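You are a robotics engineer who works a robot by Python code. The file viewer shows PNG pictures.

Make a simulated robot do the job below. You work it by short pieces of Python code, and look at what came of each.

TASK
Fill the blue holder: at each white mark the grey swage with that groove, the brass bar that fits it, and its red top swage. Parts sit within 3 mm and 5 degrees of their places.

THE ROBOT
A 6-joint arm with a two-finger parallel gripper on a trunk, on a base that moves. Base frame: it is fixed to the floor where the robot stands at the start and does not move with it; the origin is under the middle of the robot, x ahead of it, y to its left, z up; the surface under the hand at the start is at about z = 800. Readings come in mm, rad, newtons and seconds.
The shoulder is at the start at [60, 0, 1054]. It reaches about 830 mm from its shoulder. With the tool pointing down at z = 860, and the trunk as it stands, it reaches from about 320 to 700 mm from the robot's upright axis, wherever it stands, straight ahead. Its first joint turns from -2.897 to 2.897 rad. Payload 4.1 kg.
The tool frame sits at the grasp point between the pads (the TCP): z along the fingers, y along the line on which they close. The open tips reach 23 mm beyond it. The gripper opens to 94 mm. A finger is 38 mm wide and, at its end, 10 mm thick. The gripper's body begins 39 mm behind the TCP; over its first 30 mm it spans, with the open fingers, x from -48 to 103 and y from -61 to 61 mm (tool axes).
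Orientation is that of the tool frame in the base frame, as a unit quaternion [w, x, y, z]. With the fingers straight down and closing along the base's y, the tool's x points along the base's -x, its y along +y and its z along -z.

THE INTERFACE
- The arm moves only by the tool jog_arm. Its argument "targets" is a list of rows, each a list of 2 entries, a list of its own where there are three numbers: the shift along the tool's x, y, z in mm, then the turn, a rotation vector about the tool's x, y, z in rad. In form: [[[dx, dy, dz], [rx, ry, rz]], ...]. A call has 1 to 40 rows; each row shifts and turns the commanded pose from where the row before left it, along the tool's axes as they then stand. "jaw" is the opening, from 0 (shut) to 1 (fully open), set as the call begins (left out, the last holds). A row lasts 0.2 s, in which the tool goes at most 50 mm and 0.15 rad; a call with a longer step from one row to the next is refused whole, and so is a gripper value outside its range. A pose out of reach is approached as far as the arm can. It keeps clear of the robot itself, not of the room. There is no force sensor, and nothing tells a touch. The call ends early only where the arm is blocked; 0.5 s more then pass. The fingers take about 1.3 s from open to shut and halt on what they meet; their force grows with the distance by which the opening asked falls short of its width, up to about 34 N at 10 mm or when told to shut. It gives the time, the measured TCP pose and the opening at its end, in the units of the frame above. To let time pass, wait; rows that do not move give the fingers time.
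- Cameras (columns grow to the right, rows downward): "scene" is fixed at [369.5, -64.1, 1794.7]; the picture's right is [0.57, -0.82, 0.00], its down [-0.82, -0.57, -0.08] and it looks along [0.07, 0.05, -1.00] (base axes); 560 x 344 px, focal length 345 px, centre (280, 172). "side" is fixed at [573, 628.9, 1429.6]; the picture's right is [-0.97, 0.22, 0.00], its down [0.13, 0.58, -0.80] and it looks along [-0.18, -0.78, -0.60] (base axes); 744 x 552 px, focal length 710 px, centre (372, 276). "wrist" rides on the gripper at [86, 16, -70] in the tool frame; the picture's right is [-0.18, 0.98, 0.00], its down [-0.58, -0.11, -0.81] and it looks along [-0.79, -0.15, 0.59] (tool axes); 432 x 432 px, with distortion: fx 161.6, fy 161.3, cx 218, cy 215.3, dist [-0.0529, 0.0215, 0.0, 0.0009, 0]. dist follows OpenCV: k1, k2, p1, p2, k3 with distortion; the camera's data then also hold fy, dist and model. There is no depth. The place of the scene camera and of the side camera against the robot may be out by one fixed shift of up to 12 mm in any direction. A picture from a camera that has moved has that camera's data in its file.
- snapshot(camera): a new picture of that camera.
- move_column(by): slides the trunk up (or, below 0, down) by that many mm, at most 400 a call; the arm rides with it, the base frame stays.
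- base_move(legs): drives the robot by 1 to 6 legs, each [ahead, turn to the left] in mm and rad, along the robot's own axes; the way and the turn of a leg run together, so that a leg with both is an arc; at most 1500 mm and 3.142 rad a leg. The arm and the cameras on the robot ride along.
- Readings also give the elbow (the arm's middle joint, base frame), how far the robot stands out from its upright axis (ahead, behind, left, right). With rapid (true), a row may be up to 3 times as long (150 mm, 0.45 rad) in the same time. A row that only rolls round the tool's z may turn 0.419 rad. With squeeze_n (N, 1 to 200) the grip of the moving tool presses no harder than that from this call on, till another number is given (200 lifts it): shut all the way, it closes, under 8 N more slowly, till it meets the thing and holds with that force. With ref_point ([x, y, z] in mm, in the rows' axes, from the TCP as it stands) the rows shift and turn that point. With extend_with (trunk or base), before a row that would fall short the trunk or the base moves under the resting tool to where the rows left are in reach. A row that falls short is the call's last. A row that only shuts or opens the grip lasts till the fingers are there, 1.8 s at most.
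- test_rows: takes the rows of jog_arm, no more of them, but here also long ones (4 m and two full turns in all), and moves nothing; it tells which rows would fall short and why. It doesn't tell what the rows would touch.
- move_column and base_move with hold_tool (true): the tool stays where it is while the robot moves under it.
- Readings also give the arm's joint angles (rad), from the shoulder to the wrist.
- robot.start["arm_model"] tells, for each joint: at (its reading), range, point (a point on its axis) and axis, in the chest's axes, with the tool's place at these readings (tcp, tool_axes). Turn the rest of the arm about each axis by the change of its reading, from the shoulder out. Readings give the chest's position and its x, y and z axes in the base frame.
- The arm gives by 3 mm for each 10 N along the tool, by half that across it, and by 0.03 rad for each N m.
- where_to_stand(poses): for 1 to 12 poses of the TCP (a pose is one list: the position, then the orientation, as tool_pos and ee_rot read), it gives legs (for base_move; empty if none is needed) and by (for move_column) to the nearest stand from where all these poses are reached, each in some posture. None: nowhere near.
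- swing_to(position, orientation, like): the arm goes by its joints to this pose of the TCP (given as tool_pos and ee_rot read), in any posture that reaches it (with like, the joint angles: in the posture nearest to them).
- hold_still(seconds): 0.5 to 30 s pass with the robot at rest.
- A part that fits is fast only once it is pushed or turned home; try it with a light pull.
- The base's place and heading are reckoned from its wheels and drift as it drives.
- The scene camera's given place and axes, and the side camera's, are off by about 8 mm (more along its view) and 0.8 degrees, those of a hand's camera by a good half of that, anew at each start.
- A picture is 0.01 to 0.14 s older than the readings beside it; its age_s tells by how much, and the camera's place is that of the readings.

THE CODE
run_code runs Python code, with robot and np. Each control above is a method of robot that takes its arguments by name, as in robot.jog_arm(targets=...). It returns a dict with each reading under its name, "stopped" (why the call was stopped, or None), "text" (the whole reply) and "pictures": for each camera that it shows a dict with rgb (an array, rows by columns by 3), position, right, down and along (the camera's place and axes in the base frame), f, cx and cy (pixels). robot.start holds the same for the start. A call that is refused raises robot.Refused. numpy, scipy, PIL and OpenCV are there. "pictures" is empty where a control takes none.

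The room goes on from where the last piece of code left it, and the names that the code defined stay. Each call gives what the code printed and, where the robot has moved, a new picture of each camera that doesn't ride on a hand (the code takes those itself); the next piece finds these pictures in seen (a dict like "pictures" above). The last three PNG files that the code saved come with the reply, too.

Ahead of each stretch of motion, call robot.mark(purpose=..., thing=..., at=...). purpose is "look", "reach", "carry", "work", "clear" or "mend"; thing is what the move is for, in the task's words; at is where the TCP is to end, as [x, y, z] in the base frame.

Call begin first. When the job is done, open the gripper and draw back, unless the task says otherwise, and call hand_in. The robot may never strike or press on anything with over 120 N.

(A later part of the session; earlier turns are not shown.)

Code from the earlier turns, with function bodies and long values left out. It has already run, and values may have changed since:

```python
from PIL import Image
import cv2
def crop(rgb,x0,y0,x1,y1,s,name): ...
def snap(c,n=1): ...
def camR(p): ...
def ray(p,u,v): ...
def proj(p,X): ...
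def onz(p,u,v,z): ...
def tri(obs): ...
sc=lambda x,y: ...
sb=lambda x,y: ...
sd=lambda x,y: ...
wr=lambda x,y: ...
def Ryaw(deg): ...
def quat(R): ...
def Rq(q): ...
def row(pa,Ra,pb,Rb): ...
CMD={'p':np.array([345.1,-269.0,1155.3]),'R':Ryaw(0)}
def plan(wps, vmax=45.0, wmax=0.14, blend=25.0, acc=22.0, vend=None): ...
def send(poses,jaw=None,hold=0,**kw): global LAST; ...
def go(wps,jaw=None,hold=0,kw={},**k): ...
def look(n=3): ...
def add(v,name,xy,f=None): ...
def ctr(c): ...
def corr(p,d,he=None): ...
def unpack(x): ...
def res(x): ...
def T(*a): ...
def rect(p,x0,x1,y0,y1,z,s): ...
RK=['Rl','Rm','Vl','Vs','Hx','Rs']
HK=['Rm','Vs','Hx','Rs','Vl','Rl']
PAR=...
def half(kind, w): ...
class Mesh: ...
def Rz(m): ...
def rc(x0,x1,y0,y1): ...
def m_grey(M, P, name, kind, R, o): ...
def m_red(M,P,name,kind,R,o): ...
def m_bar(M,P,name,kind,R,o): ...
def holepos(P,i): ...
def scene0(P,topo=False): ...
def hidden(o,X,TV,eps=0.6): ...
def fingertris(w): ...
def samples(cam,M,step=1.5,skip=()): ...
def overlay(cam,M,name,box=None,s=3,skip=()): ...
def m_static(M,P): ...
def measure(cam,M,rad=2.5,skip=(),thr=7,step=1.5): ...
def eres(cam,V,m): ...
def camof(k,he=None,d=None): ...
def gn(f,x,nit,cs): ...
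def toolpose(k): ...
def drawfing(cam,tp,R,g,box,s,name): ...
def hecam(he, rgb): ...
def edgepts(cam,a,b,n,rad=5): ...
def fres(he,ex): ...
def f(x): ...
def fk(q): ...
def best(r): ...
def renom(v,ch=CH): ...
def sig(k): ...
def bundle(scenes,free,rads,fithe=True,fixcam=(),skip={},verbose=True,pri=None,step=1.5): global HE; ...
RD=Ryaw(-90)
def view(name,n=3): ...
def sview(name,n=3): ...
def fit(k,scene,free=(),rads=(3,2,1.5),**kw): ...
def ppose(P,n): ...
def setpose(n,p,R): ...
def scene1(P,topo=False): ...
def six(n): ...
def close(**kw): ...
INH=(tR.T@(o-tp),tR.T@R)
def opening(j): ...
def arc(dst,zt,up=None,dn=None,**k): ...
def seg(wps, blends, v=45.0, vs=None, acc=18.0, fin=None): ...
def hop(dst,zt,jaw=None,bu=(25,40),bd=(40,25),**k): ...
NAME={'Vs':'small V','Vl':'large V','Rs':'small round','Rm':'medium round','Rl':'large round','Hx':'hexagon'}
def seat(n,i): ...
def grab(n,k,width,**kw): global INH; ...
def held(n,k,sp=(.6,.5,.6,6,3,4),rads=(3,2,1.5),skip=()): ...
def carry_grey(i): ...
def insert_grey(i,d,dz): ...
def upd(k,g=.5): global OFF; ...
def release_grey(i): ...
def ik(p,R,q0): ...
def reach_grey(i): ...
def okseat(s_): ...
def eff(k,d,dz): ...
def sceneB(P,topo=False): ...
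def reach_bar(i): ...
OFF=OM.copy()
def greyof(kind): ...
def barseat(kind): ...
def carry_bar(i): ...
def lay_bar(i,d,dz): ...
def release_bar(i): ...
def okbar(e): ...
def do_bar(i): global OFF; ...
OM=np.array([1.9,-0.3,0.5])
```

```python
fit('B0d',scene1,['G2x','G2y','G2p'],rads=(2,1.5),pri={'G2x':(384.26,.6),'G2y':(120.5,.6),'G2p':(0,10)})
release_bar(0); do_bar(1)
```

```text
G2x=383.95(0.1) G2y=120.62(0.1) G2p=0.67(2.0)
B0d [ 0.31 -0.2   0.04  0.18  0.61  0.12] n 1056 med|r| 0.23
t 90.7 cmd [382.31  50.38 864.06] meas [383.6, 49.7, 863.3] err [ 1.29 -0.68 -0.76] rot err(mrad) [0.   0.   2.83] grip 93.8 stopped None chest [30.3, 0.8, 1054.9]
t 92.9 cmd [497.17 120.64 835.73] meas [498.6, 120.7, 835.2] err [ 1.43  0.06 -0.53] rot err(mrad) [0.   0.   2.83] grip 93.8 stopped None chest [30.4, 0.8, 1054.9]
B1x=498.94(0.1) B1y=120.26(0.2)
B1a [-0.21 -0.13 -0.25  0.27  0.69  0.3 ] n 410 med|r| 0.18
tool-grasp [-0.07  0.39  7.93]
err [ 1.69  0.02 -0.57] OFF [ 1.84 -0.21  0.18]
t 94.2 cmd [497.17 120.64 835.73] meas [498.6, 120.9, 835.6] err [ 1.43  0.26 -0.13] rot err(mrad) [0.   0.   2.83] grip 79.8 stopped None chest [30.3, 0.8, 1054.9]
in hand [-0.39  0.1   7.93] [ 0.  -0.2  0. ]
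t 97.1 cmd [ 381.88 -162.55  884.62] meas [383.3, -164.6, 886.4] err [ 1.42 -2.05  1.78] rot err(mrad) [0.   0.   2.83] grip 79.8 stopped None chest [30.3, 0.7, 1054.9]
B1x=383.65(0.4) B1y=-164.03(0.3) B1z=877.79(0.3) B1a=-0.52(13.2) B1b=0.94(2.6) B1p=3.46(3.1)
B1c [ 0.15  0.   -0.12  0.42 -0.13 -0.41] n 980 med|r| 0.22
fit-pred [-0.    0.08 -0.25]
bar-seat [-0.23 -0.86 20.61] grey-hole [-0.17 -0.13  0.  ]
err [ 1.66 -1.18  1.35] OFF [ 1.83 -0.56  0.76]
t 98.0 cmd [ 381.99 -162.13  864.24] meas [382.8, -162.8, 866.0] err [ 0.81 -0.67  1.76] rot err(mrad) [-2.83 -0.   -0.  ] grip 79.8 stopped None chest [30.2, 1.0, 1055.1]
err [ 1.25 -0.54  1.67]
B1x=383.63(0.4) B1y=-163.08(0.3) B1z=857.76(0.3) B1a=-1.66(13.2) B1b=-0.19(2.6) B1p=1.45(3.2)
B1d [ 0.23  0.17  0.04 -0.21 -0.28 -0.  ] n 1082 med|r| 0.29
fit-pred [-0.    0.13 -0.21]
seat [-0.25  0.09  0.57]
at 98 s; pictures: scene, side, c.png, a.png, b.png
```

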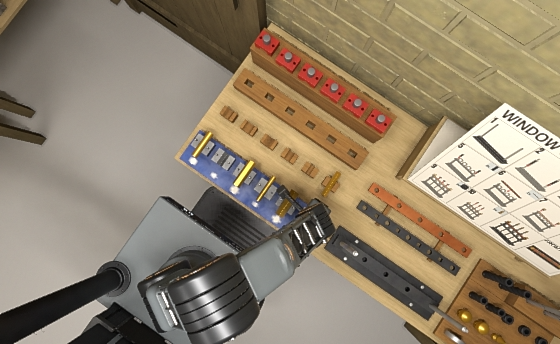

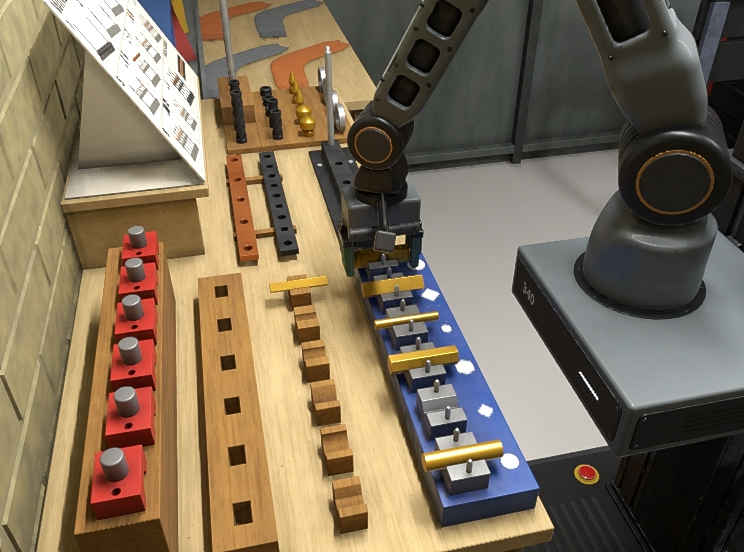

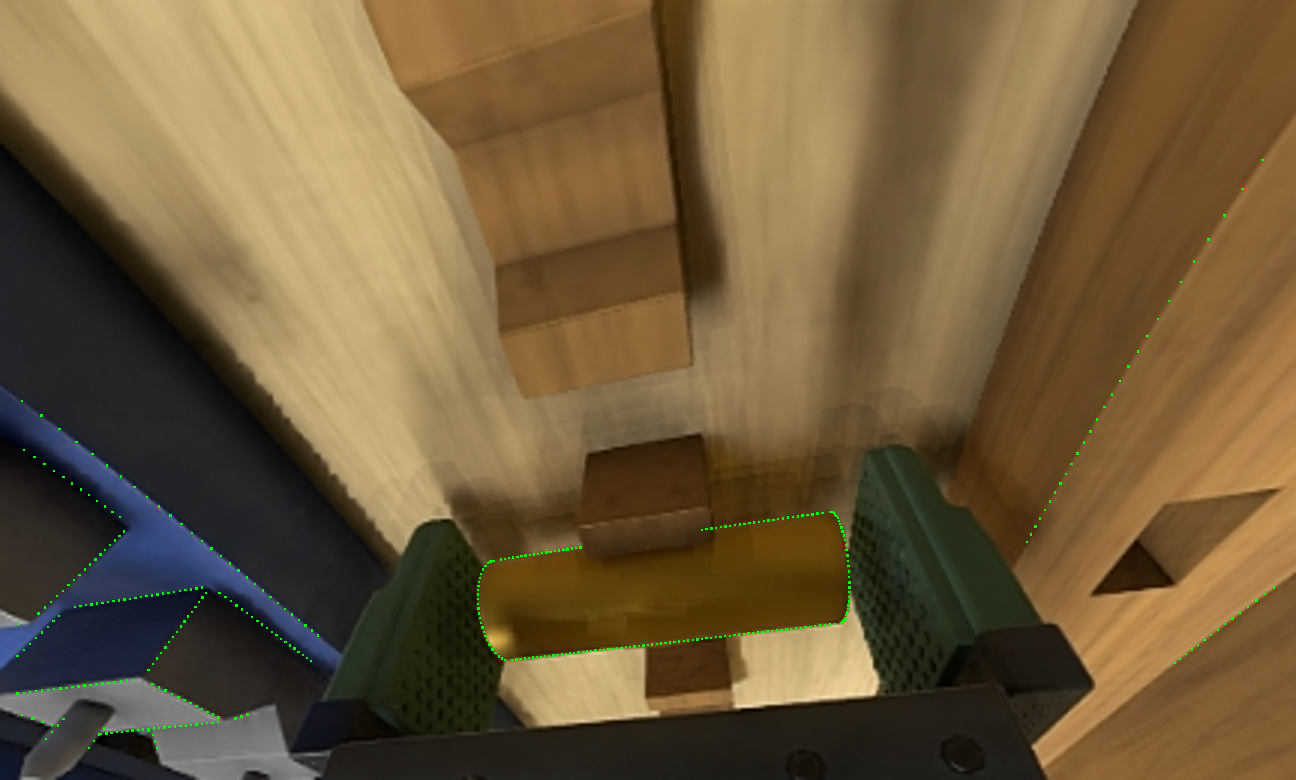

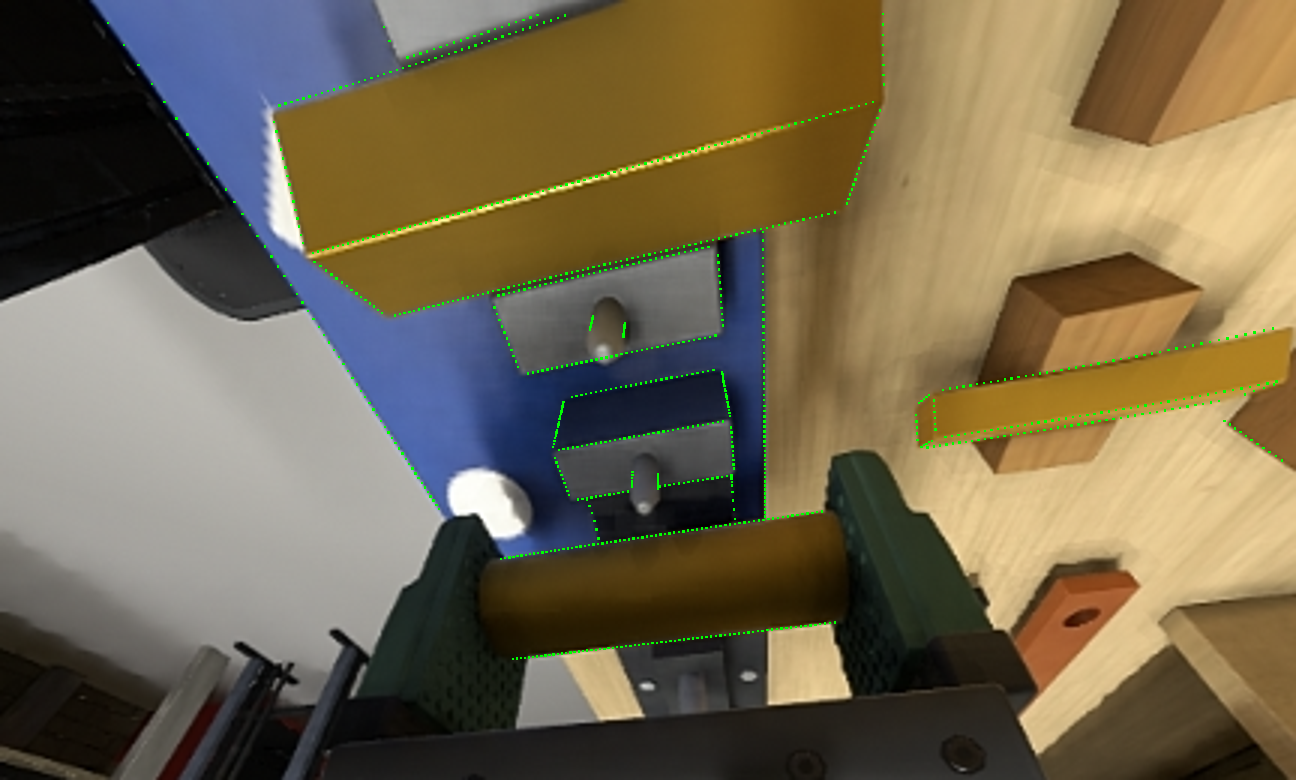

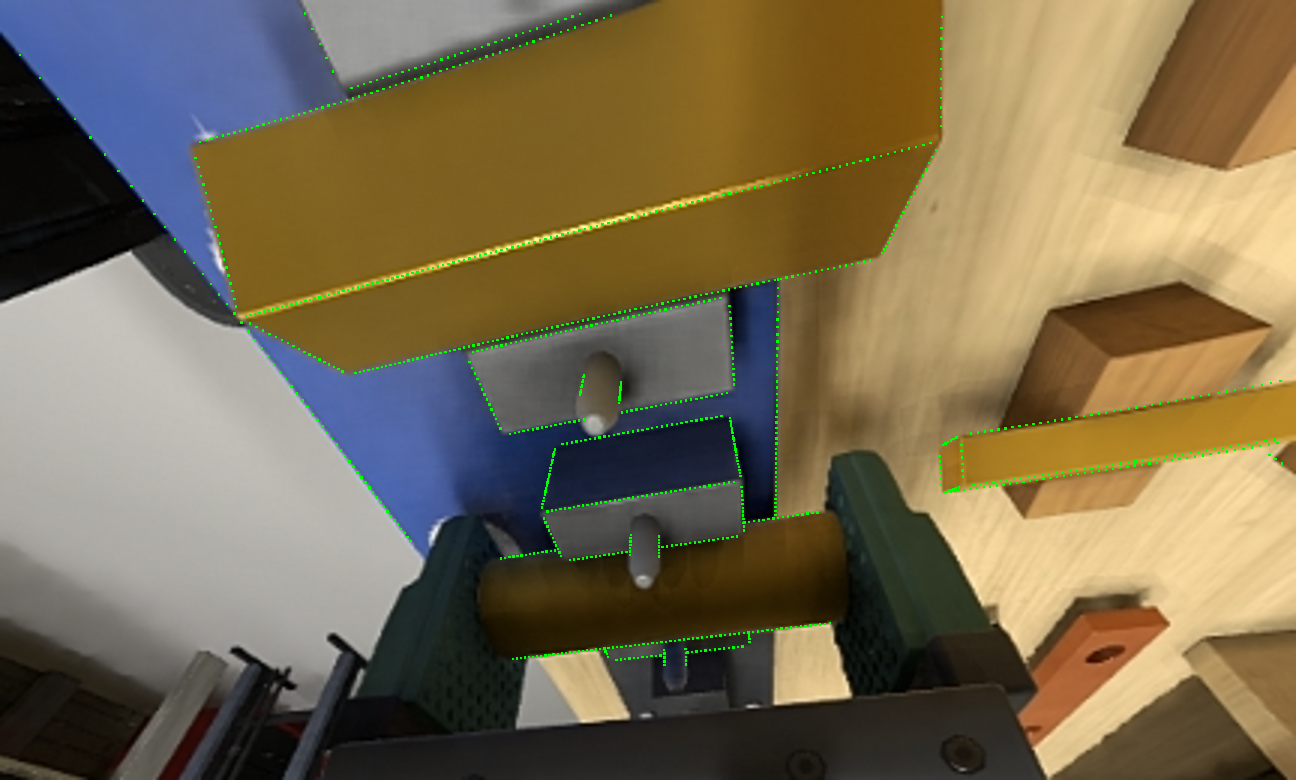

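```python
OM=np.array([1.8,-0.4,0.4])
release_bar(1); do_bar(5)
```

```text
t 98.7 cmd [ 381.99 -162.13  864.24] meas [384.4, -164.4, 864.8] err [ 2.41 -2.27  0.56] rot err(mrad) [-2.83 -0.   -0.  ] grip 93.8 stopped None chest [30.3, 0.7, 1054.9]
t 100.8 cmd [ 497.03 -163.11  835.6 ] meas [498.2, -163.1, 837.0] err [1.17 0.01 1.4 ] rot err(mrad) [-2.83 -0.   -0.  ] grip 93.8 stopped None chest [30.3, 0.8, 1054.9]
B5x=498.80(0.2) B5y=-163.58(0.1)
B5a [-0.64 -0.54 -0.14  0.01  0.78  0.46] n 429 med|r| 0.15
tool-grasp [-0.98  0.18 10.08]
err [ 0.79 -0.29  1.48] OFF [ 1.5  -0.37  0.72]
t 102.0 cmd [ 497.03 -163.11  835.6 ] meas [498.2, -163.5, 837.0] err [ 1.17 -0.39  1.4 ] rot err(mrad) [-2.83 -0.   -0.  ] grip 79.2 stopped None chest [30.3, 0.7, 1054.9]
in hand [-0.17  0.1  10.08] [0.   1.28 0.  ]
t 104.8 cmd [382.2  121.19 886.86] meas [385.9, 120.1, 887.9] err [ 3.7  -1.09  1.04] rot err(mrad) [-2.83 -0.   -0.  ] grip 79.2 stopped None chest [30.4, 0.9, 1055.0]
B5x=385.44(0.4) B5y=120.47(0.4) B5z=878.35(0.3) B5a=-0.80(13.3) B5b=0.52(2.6) B5p=1.61(3.2)
B5c [ 0.02  0.58  0.19 -0.17  0.94  0.18] n 1126 med|r| 0.33
fit-pred [ 0.   -0.07 -0.27]
bar-seat [ 1.49 -0.66 21.16] grey-hole [-0.31  0.6   0.  ]
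err [ 3.13 -0.46  1.8 ] OFF [ 2.2  -0.42  0.82]
t 105.7 cmd [381.38 121.82 866.21] meas [384.1, 120.4, 867.4] err [ 2.72 -1.42  1.19] rot err(mrad) [-2.83 -0.   -0.  ] grip 79.2 stopped None chest [30.3, 0.8, 1054.9]
err [ 2.65 -0.76  1.66]
B5x=383.81(0.4) B5y=121.19(0.4) B5z=857.56(0.3) B5a=-0.93(13.3) B5b=-1.03(2.6) B5p=1.08(3.2)
B5d [-0.1   0.7  -0.02 -0.41 -0.03  0.73] n 1091 med|r| 0.29
fit-pred [ 0.   -0.09 -0.33]
seat [-0.14  0.05  0.37]
at 106 s; pictures: scene, side, c.png, a.png, b.png
```

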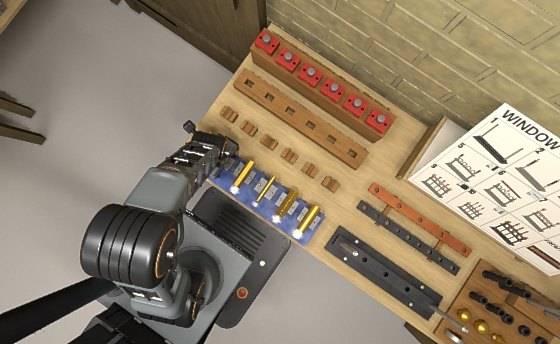

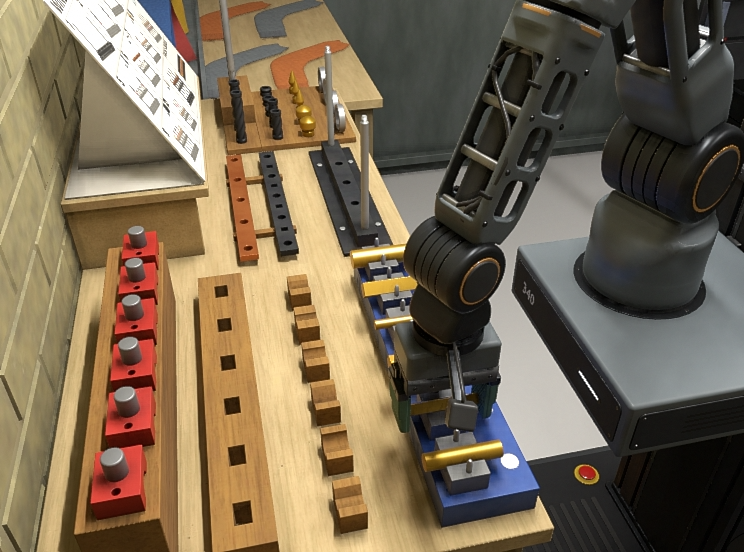

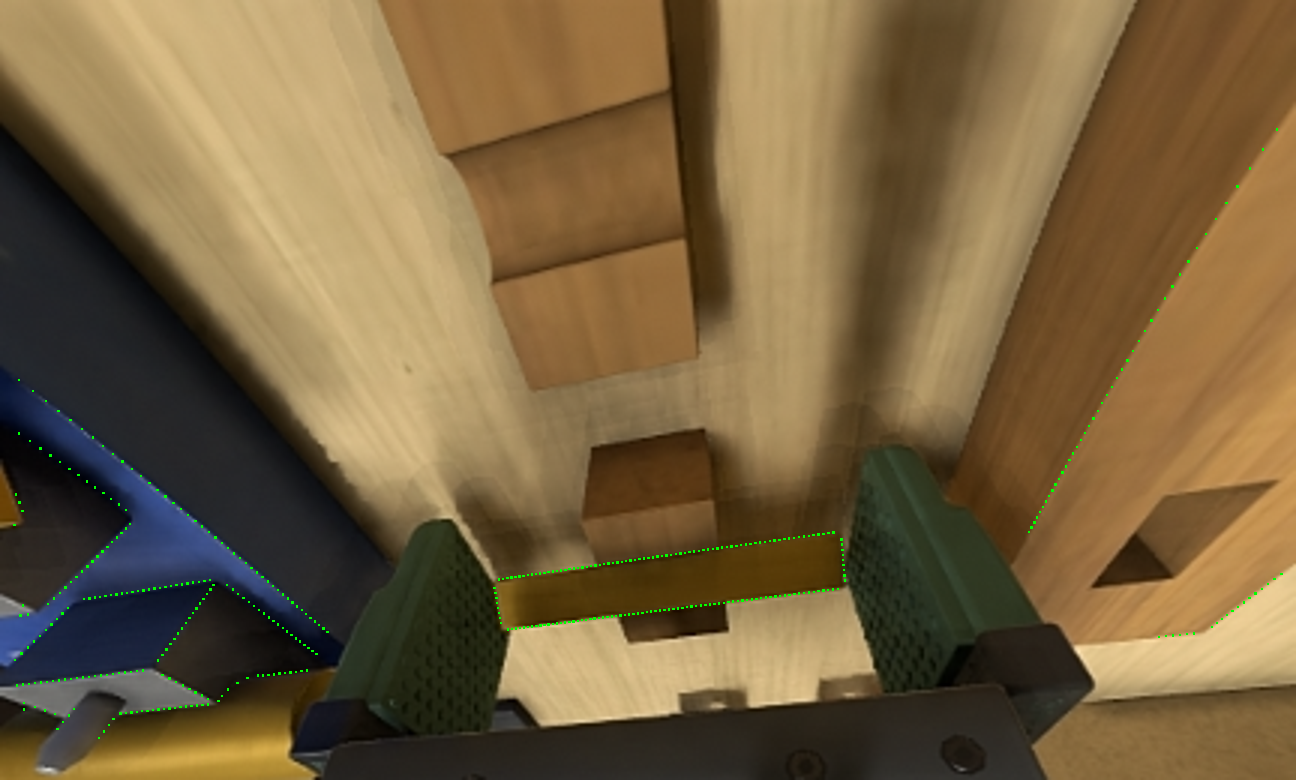

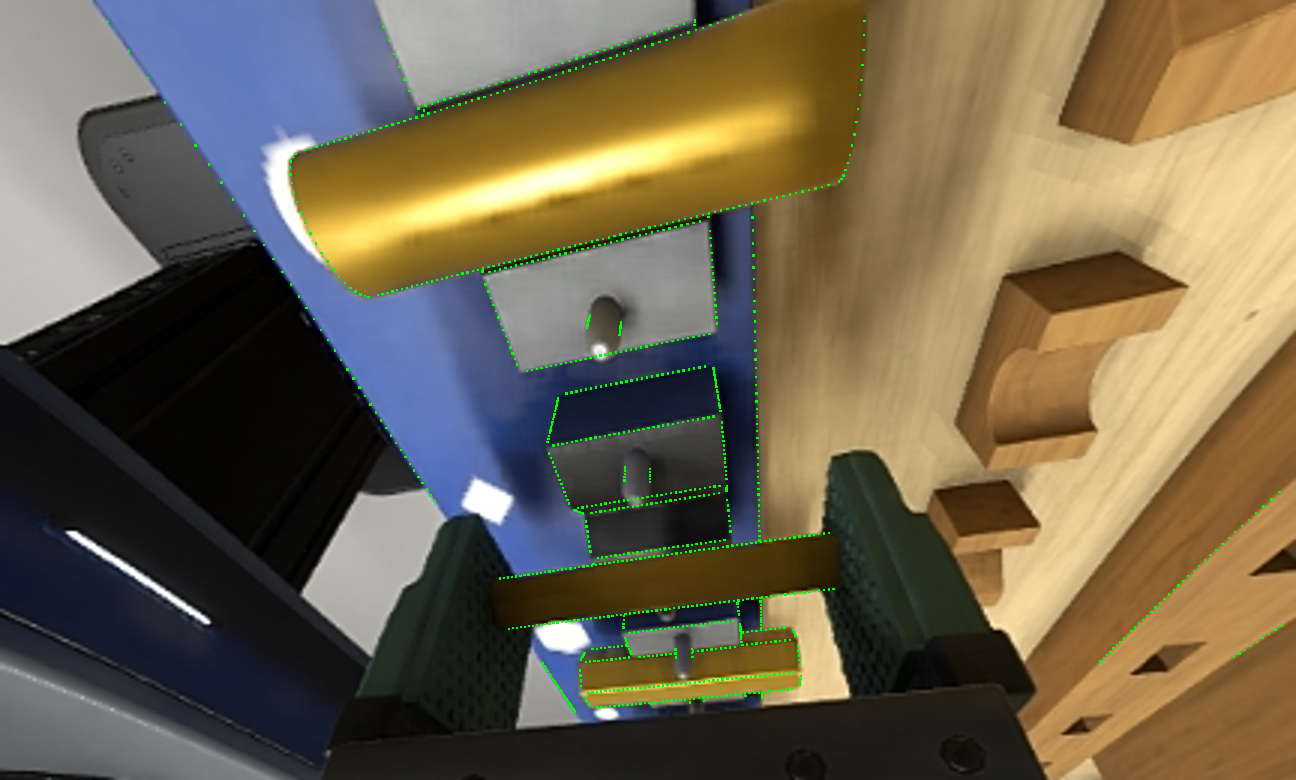

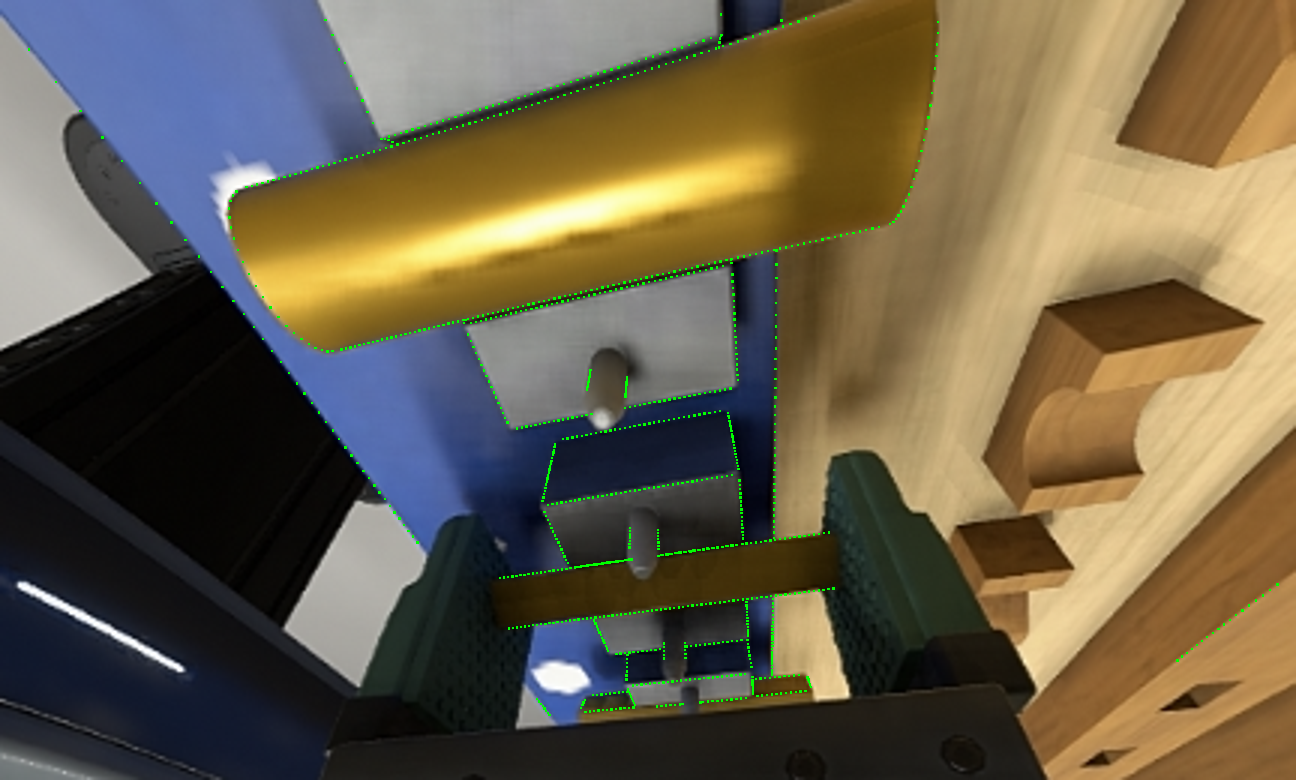

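```python
def rectx(p,x,y0,y1,z0,z1,s):
    zs=np.arange(z1,z0,-1/s); ys=np.arange(y1,y0,-1/s); Y,Z=np.meshgrid(ys,zs)
    X=np.c_[np.full(Y.size,x),Y.ravel(),Z.ravel()]; uv=proj(p,X).astype(np.float32); c=(X-p['position'])@camR(p); uv[(c[:,2]<1)|(np.hypot(c[:,0],c[:,1])>2.3*c[:,2])]=-10
    return np.clip(cv2.remap(p['rgb'].astype(np.float32),uv[:,0].reshape(Y.shape),uv[:,1].reshape(Y.shape),cv2.INTER_CUBIC),0,255).astype(np.uint8)
rows=[]
for k in ['W0','W1','A','B','C','S']:
    rows.append(np.hstack([rectx(camof(k),PAR[f'R{i}x']-19.8,PAR[f'R{i}y']-30,PAR[f'R{i}y']+30,892,926,4) for i in range(6)]))
Image.fromarray(np.vstack(rows)).save('a.png')
print([ppose(PAR,f'R{i}')[0] for i in range(6)])
for p in [(701,193,936),(701,193,960),(695,193,975),(694,-163,975)]:
    print(p,robot.test_rows(targets=[row(CMD['p'],RD,np.array([500,120,975.]),RD),row(np.array([500,120,975.]),RD,np.array(p)-OM,RD)])['text'])
```

```text
[array([700.92, 192.61, 898.93]), array([694.12, 120.52, 898.93]), array([694.03,  49.44, 898.93]), array([693.87, -21.32, 898.93]), array([693.79, -92.36, 898.93]), array([ 693.7 , -163.3 ,  898.93])]
(701, 193, 936) every row is in reach
(701, 193, 960) every row is in reach
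(695, 193, 975) every row is in reach
(694, -163, 975) every row is in reach
at 106 s; pictures: scene, side, a.png
```

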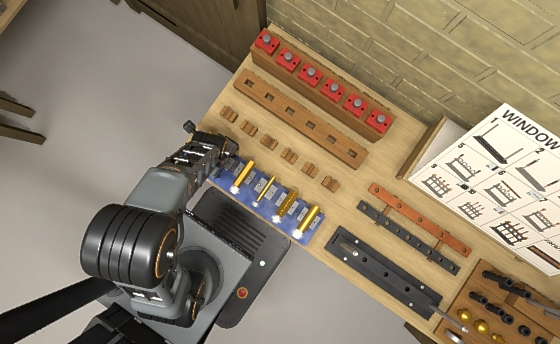

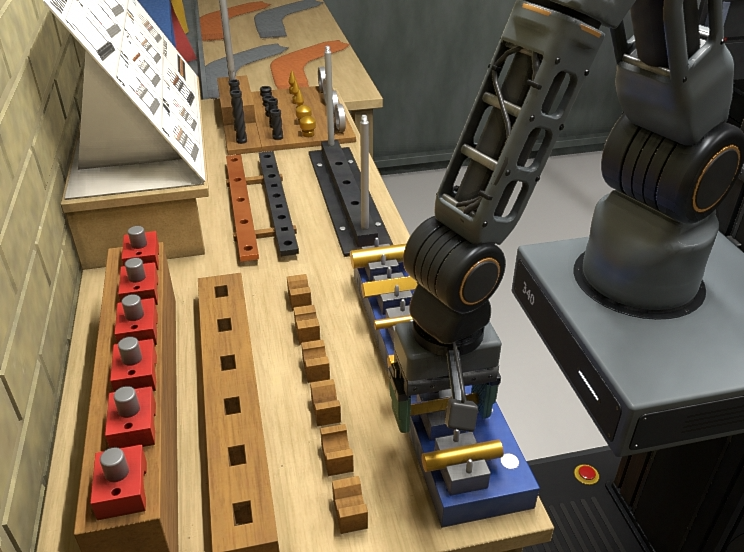

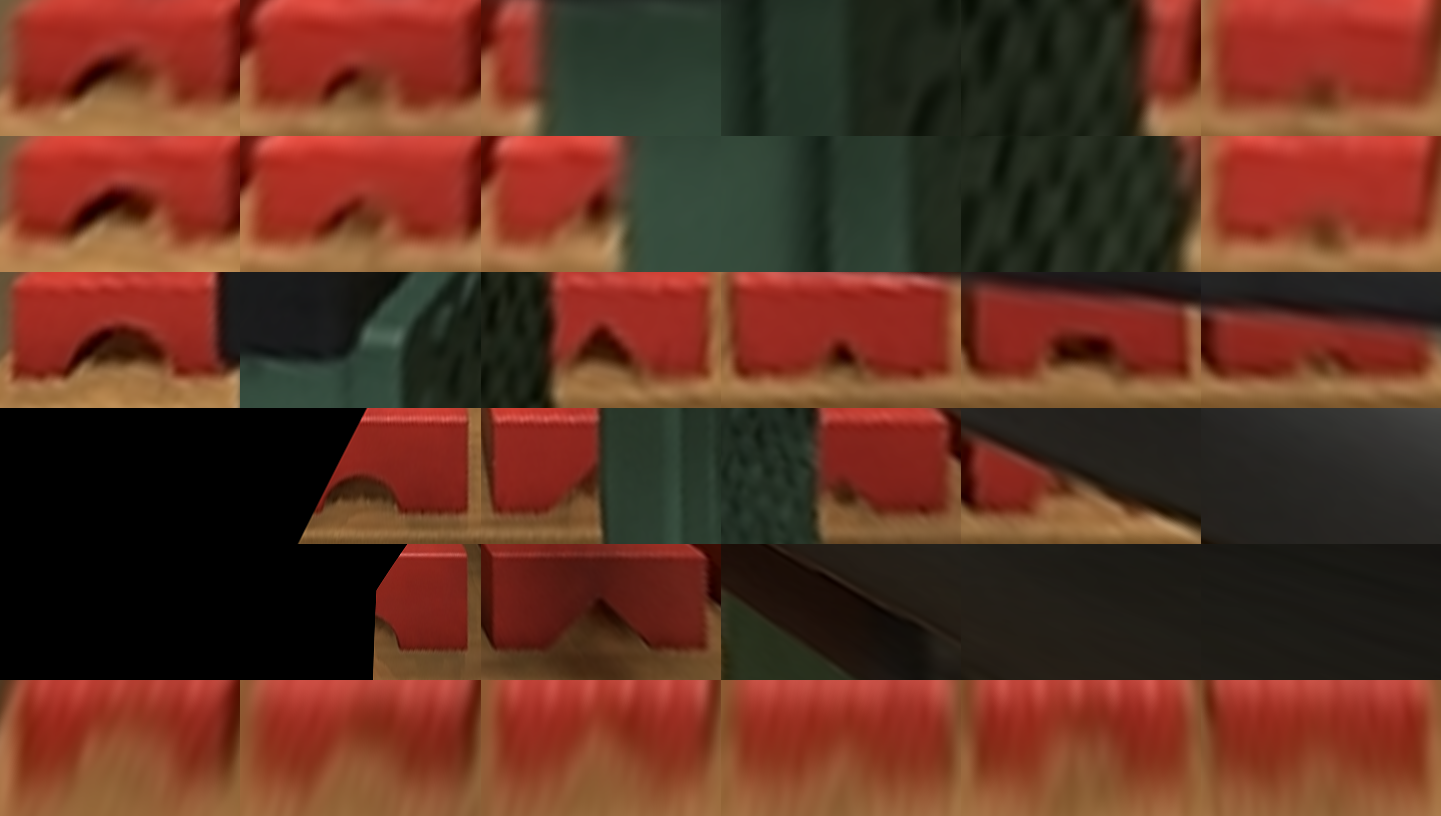

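```python
TIP={'Rl':14.8,'Vl':14.8,'Hx':13.,'Rm':12.5,'Vs':12.,'Rs':11.}
def reach_red(i):
    n=f'R{i}'; g=ppose(PAR,n)[0]+[0,0,23+TIP[RK[i]]]
    robot.mark(purpose="reach",thing=f"red top swage with the {NAME[RK[i]]} groove",at=g.round().tolist())
    c=CMD['p'].copy(); t=g-OFF
    r=send(seg([np.r_[c[:2],945],np.r_[t[0]-110,t[1]+.25*(c[1]-t[1]),978],np.r_[t[:2],978],t],[(16,35),50,(22,22)]),jaw=0.62); assert r['stopped'] is None
    view(n+'a'); fit(n+'a',scene1,[n+'x',n+'y',n+'p'],pri={n+'x':(PAR[n+'x'],.5),n+'y':(PAR[n+'y'],.5)}); e=toolpose(n+'a')[0]-ppose(PAR,n)[0]; print('tool-grasp',e,'tips',e[2]-23)
    overlay(camof(n+'a'),scene1(PAR,True),'c.png'); upd(n+'a',.3)
    assert abs(e[0])<2.5 and abs(e[1])<3 and abs(e[2]-23-TIP[RK[i]])<2.4
release_bar(5); OFF=np.array([1.9,-0.4,0.2]); reach_red(1)
```

```text
t 106.4 cmd [381.38 121.82 866.21] meas [384.1, 120.5, 867.3] err [ 2.72 -1.32  1.09] rot err(mrad) [-2.83 -0.   -0.  ] grip 94.3 stopped None chest [30.3, 0.8, 1054.9]
t 109.4 cmd [692.22 120.92 934.23] meas [693.9, 119.4, 933.9] err [ 1.68 -1.52 -0.33] rot err(mrad) [-2.83 -0.   -0.  ] grip 57.9 stopped None chest [30.4, 0.9, 1054.9]
R1x=693.88(0.1) R1y=119.95(0.1) R1p=-2.34(4.3)
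R1a [-0.45 -0.21 -0.72  0.63 -0.53  2.42] n 1202 med|r| 0.24
tool-grasp [ 0.1  -0.59 34.98] tips 11.978276015816732
err [ 1.77 -1.56 -0.32] OFF [ 1.86 -0.75  0.04]
at 109 s; pictures: scene, side, c.png
```

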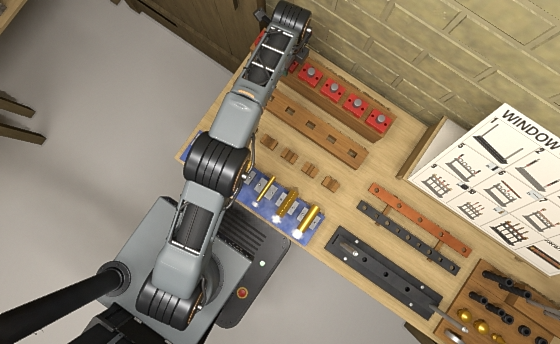

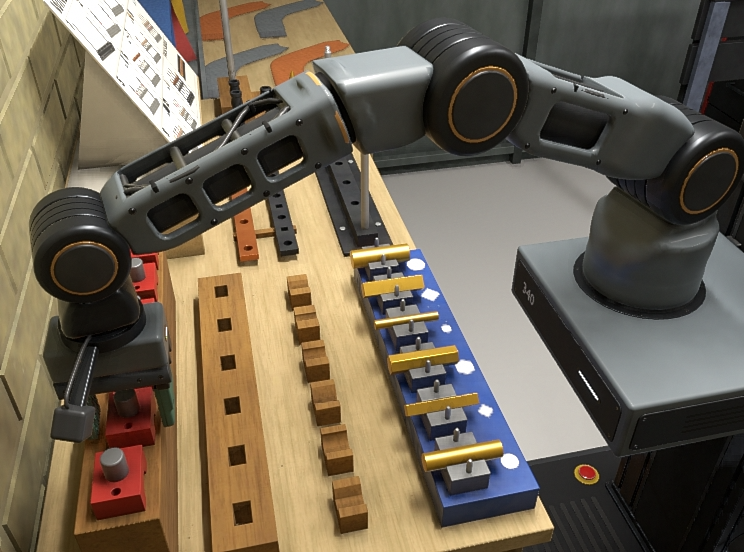

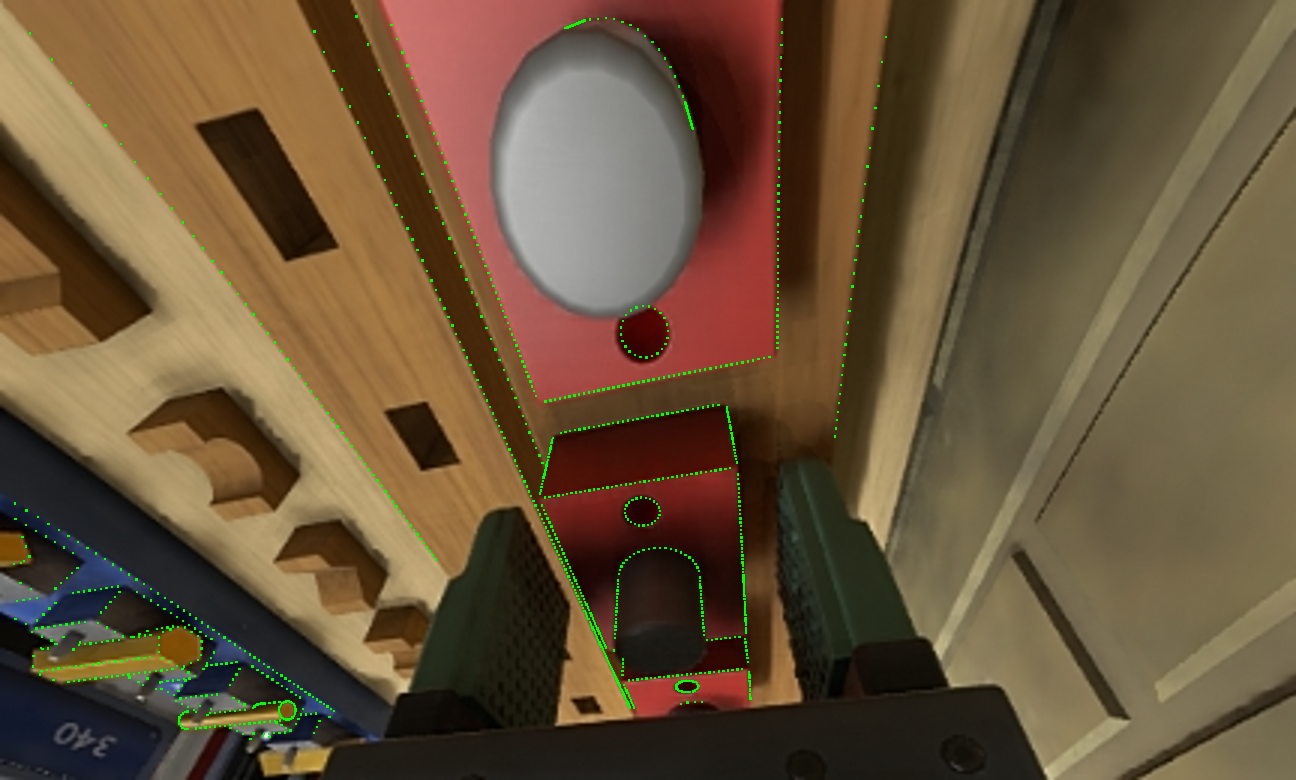

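```python
PAR['rhr']=3.85
def redseat(kind):
    o,R=ppose(PAR,greyof(kind)); return o+[0,0,PAR['gt']]
def carry_red(i):
    n=f'R{i}'; gname=greyof(RK[i]); t=redseat(RK[i]); hi=HK.index(RK[i])
    grab(n,n+'a',40)
    robot.mark(purpose="carry",thing=f"red top swage with the {NAME[RK[i]]} groove",at=(t-RD@INH[0]).round().tolist())
    c=CMD['p'].copy(); e=t+[0,0,23]-RD@INH[0]-OFF; zt=c[2]+24
    r=send(seg([np.r_[c[:2],zt],np.r_[c[0]-75,c[1],zt],np.r_[e[:2],zt-2],e],[(20,20),(25,40),(35,22)])); assert r['stopped'] is None
    o,R=held(n,n+'c',sp=(.5,.5,.6,6,5,4))
    fit(n+'c',scene1,[gname+'x',gname+'y',gname+'p'],rads=(2,1.5),pri={gname+c:(PAR[gname+c],s_) for c,s_ in zip('xyp',(.3,.3,6))},fixcam=[n+'c'],verbose=False)
    t=redseat(RK[i]); d=o-t; print('red-seat',d,'yaw diff',PAR[n+'p']-PAR[gname+'p'],'grey-hole',ppose(PAR,gname)[0]-holepos(PAR,hi))
    overlay(camof(n+'c'),scene1(PAR,True),'a.png'); upd(n+'c',.3); return d,d[2]
def set_red(i,d,dz):
    n=f'R{i}'; c0=CMD['p']-[d[0],d[1],0]
    r=send(seg([c0+[0,0,-3],c0+[0,0,-dz-.7]],[2],v=8,acc=6,fin=7)); print('err',best(r)[0]-CMD['p'])
    o,R=held(n,n+'d',sp=(.5,.5,.6,6,5,4)); e=o-redseat(RK[i]); print('seat',e); overlay(camof(n+'d'),scene1(PAR,True),'b.png'); return e
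def release_red(i):
    n=f'R{i}'; o,R=ppose(PAR,n); t=redseat(RK[i])
    robot.mark(purpose="clear",thing=f"red top swage with the {NAME[RK[i]]} groove",at=(CMD['p']+[0,0,45]).round().tolist())
    opening(0.62); setpose(n,np.r_[o[:2],t[2]],Rz(PAR[n+'p']))
OM=np.array([2.2,-0.5,0.7]); OFF=OM.copy(); d,dz=carry_red(1)
```

```text
t 110.3 cmd [692.22 120.92 934.23] meas [693.8, 119.6, 934.3] err [ 1.58 -1.32  0.07] rot err(mrad) [-2.83 -0.   -0.  ] grip 40.1 stopped None chest [30.3, 0.8, 1054.9]
in hand [ 0.64  0.1  34.98] [0.   1.26 0.  ]
t 113.2 cmd [382.29 191.07 915.06] meas [384.4, 189.6, 916.5] err [ 2.11 -1.47  1.44] rot err(mrad) [-2.83 -0.   -0.  ] grip 40.1 stopped None chest [30.4, 0.9, 1054.9]
R1x=384.84(0.2) R1y=191.19(0.2) R1z=881.19(0.3) R1a=-4.13(4.1) R1b=-1.77(4.1) R1p=2.23(3.4)
R1c [ 0.44  0.56  0.18  0.58 -0.2   0.29] n 646 med|r| 0.17
fit-pred [-0.06 -0.17 -0.31]
red-seat [ 0.22 -0.12 23.4 ] yaw diff 2.6635541939842087 grey-hole [ 0.31 -0.11  0.  ]
err [ 2.49 -0.28  1.42] OFF [ 2.29 -0.43  0.91]
at 113 s; pictures: scene, side, a.png
```

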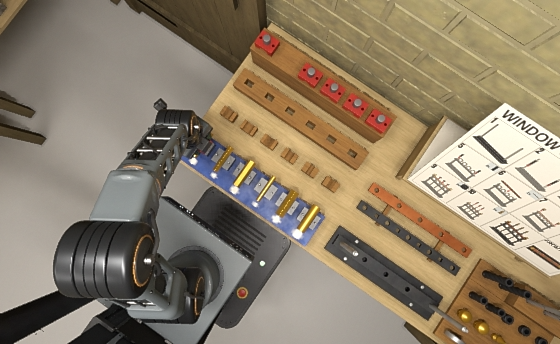

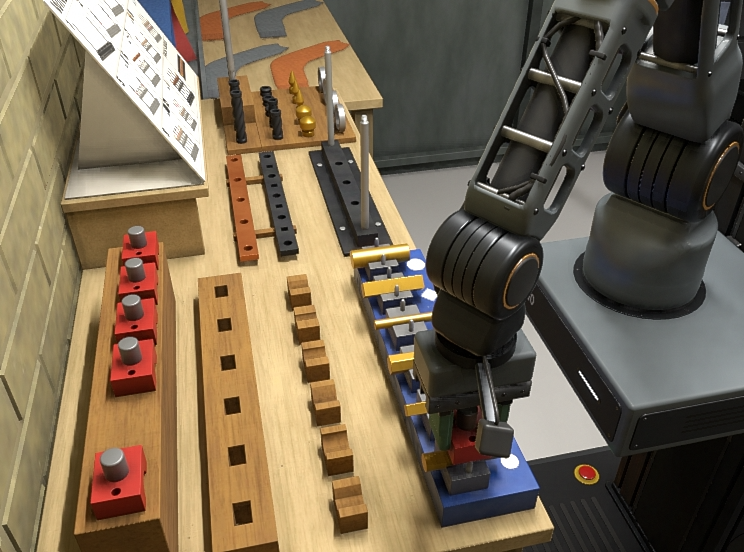

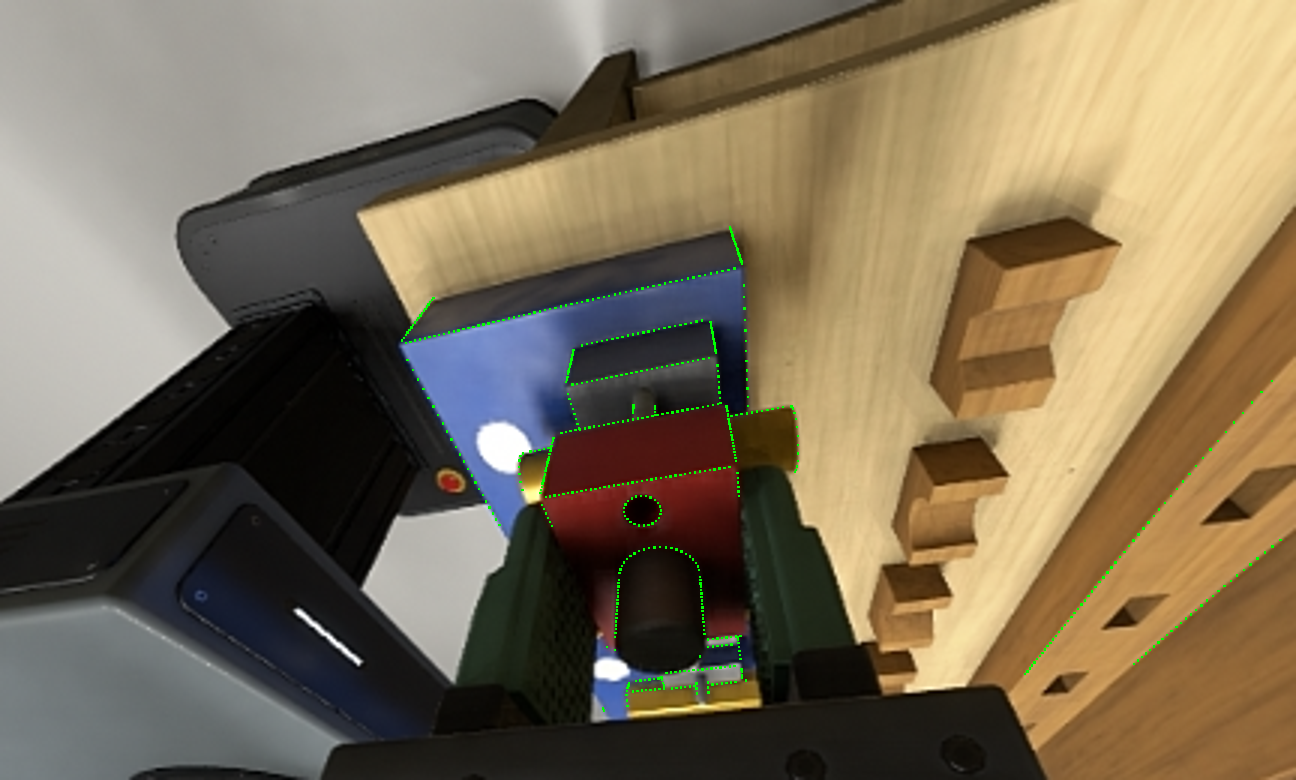

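```python
OM=np.array([1.9,-0.4,0.7])
de,dze=eff('R1c',d,dz); e=set_red(1,de,dze)
```

```text
t 114.2 cmd [382.37 191.25 891.32] meas [384.7, 192.1, 892.3] err [2.33 0.85 0.98] rot err(mrad) [-2.83 -2.83 -0.  ] grip 40.1 stopped None chest [30.4, 0.9, 1055.0]
err [2.55 0.3  1.45]
R1x=385.37(0.2) R1y=191.91(0.2) R1z=857.73(0.3) R1a=-4.05(4.4) R1b=-2.86(4.2) R1p=1.40(3.4)
R1d [ 0.27 -0.01  0.1  -0.16 -0.03  0.91] n 551 med|r| 0.18
fit-pred [ 0.05 -0.12 -0.23]
seat [ 0.75  0.6  -0.05]
at 114 s; pictures: scene, side, b.png
```

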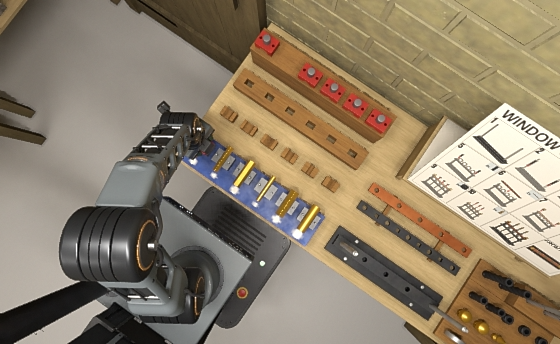

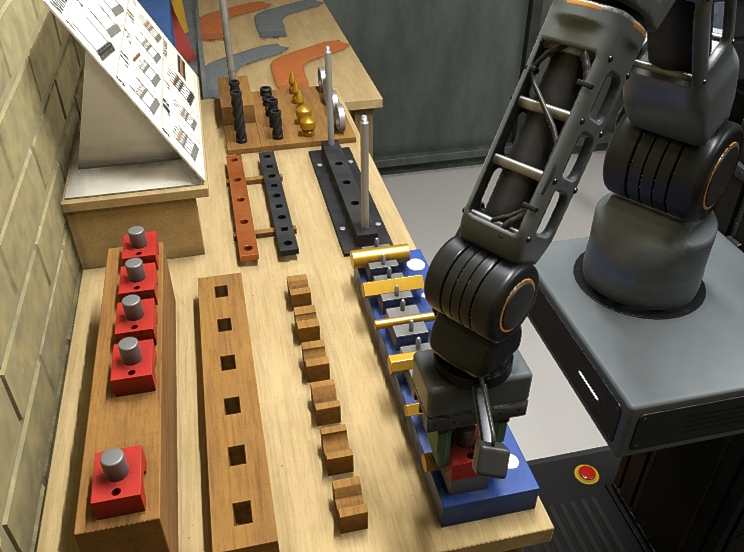

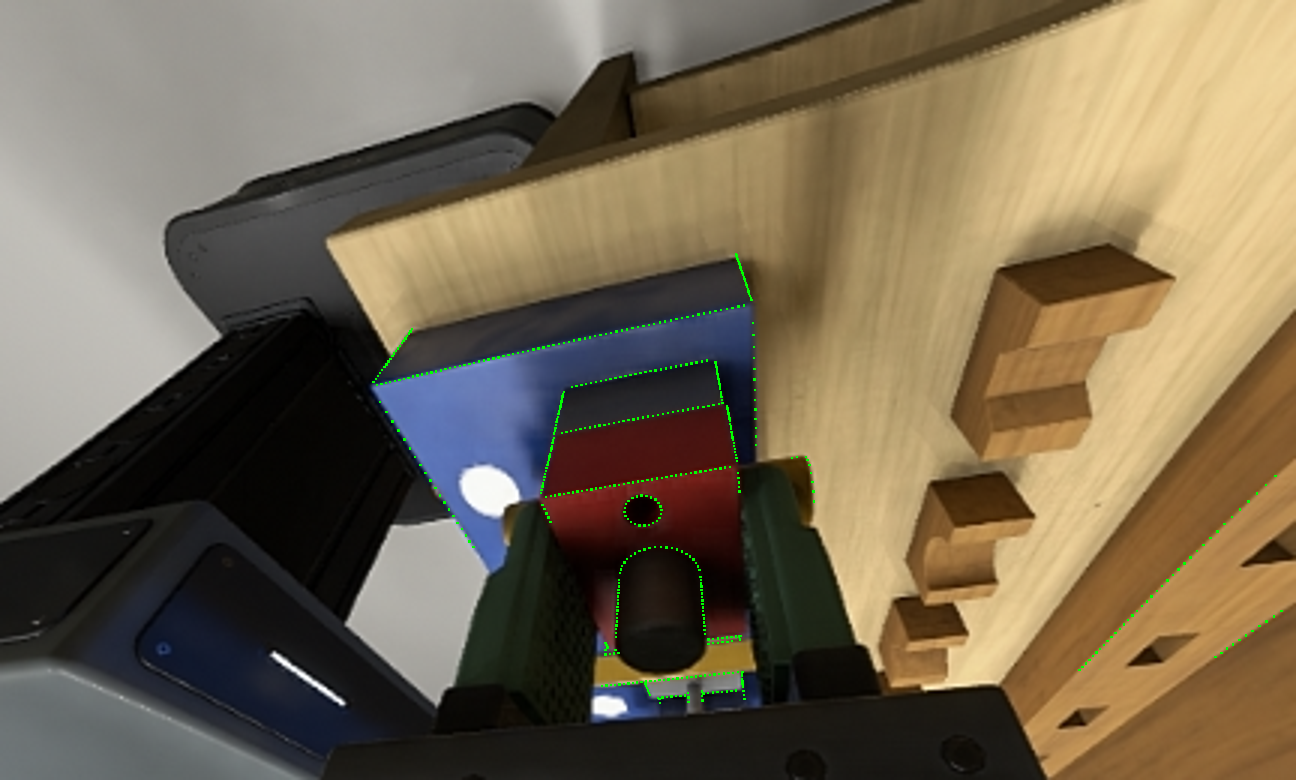

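```python
def okred(e): assert abs(e[0])<1.6 and abs(e[1])<1.6 and abs(e[2])<1.3, e
release_red(1); OFF=np.array([1.9,-0.8,-0.1]); reach_red(0)
OFF=np.array([1.9,-0.8,0.9]); d,dz=carry_red(0)
```

```text
t 115.0 cmd [382.37 191.25 891.32] meas [384.7, 192.2, 892.2] err [2.33 0.95 0.88] rot err(mrad) [-2.83 -2.83 -0.  ] grip 57.9 stopped None chest [30.3, 0.8, 1055.0]
t 117.8 cmd [699.02 193.41 936.83] meas [701.1, 192.6, 937.9] err [ 2.08 -0.81  1.07] rot err(mrad) [-2.83 -0.   -0.  ] grip 57.9 stopped None chest [30.2, 0.8, 1054.9]
R0x=700.93(0.1) R0y=192.43(0.1) R0p=2.93(4.4)
R0a [-0.42  0.16 -0.52  1.17 -0.68  1.11] n 994 med|r| 0.28
tool-grasp [-0.03  0.42 38.54] tips 15.536328941958345
err [ 1.87 -0.56  0.64] OFF [ 1.89 -0.73  0.12]
t 119.0 cmd [699.02 193.41 936.83] meas [701.2, 192.8, 937.7] err [ 2.18 -0.61  0.87] rot err(mrad) [-2.83 -0.   -0.  ] grip 40.1 stopped None chest [30.3, 0.8, 1054.9]
in hand [-0.4   0.1  38.54] [0.   0.55 0.  ]
t 122.7 cmd [ 381.88 -161.96  918.42] meas [383.5, -164.8, 920.9] err [ 1.62 -2.84  2.48] rot err(mrad) [-2.83 -2.83 -0.  ] grip 40.1 stopped None chest [30.3, 0.7, 1054.9]
R0x=383.44(0.2) R0y=-164.59(0.2) R0z=883.00(0.3) R0a=-2.96(4.1) R0b=-1.62(4.3) R0p=2.18(3.5)
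R0c [ 0.23  0.07 -0.06  0.81 -0.08  0.73] n 793 med|r| 0.21
fit-pred [-0.04 -0.21  0.26]
red-seat [-0.4  -1.32 25.21] yaw diff 3.3842219465487586 grey-hole [-0.22 -0.23  0.  ]
err [ 1.44 -1.98  2.85] OFF [ 1.76 -1.15  1.49]
at 123 s; pictures: scene, side, c.png, a.png
```

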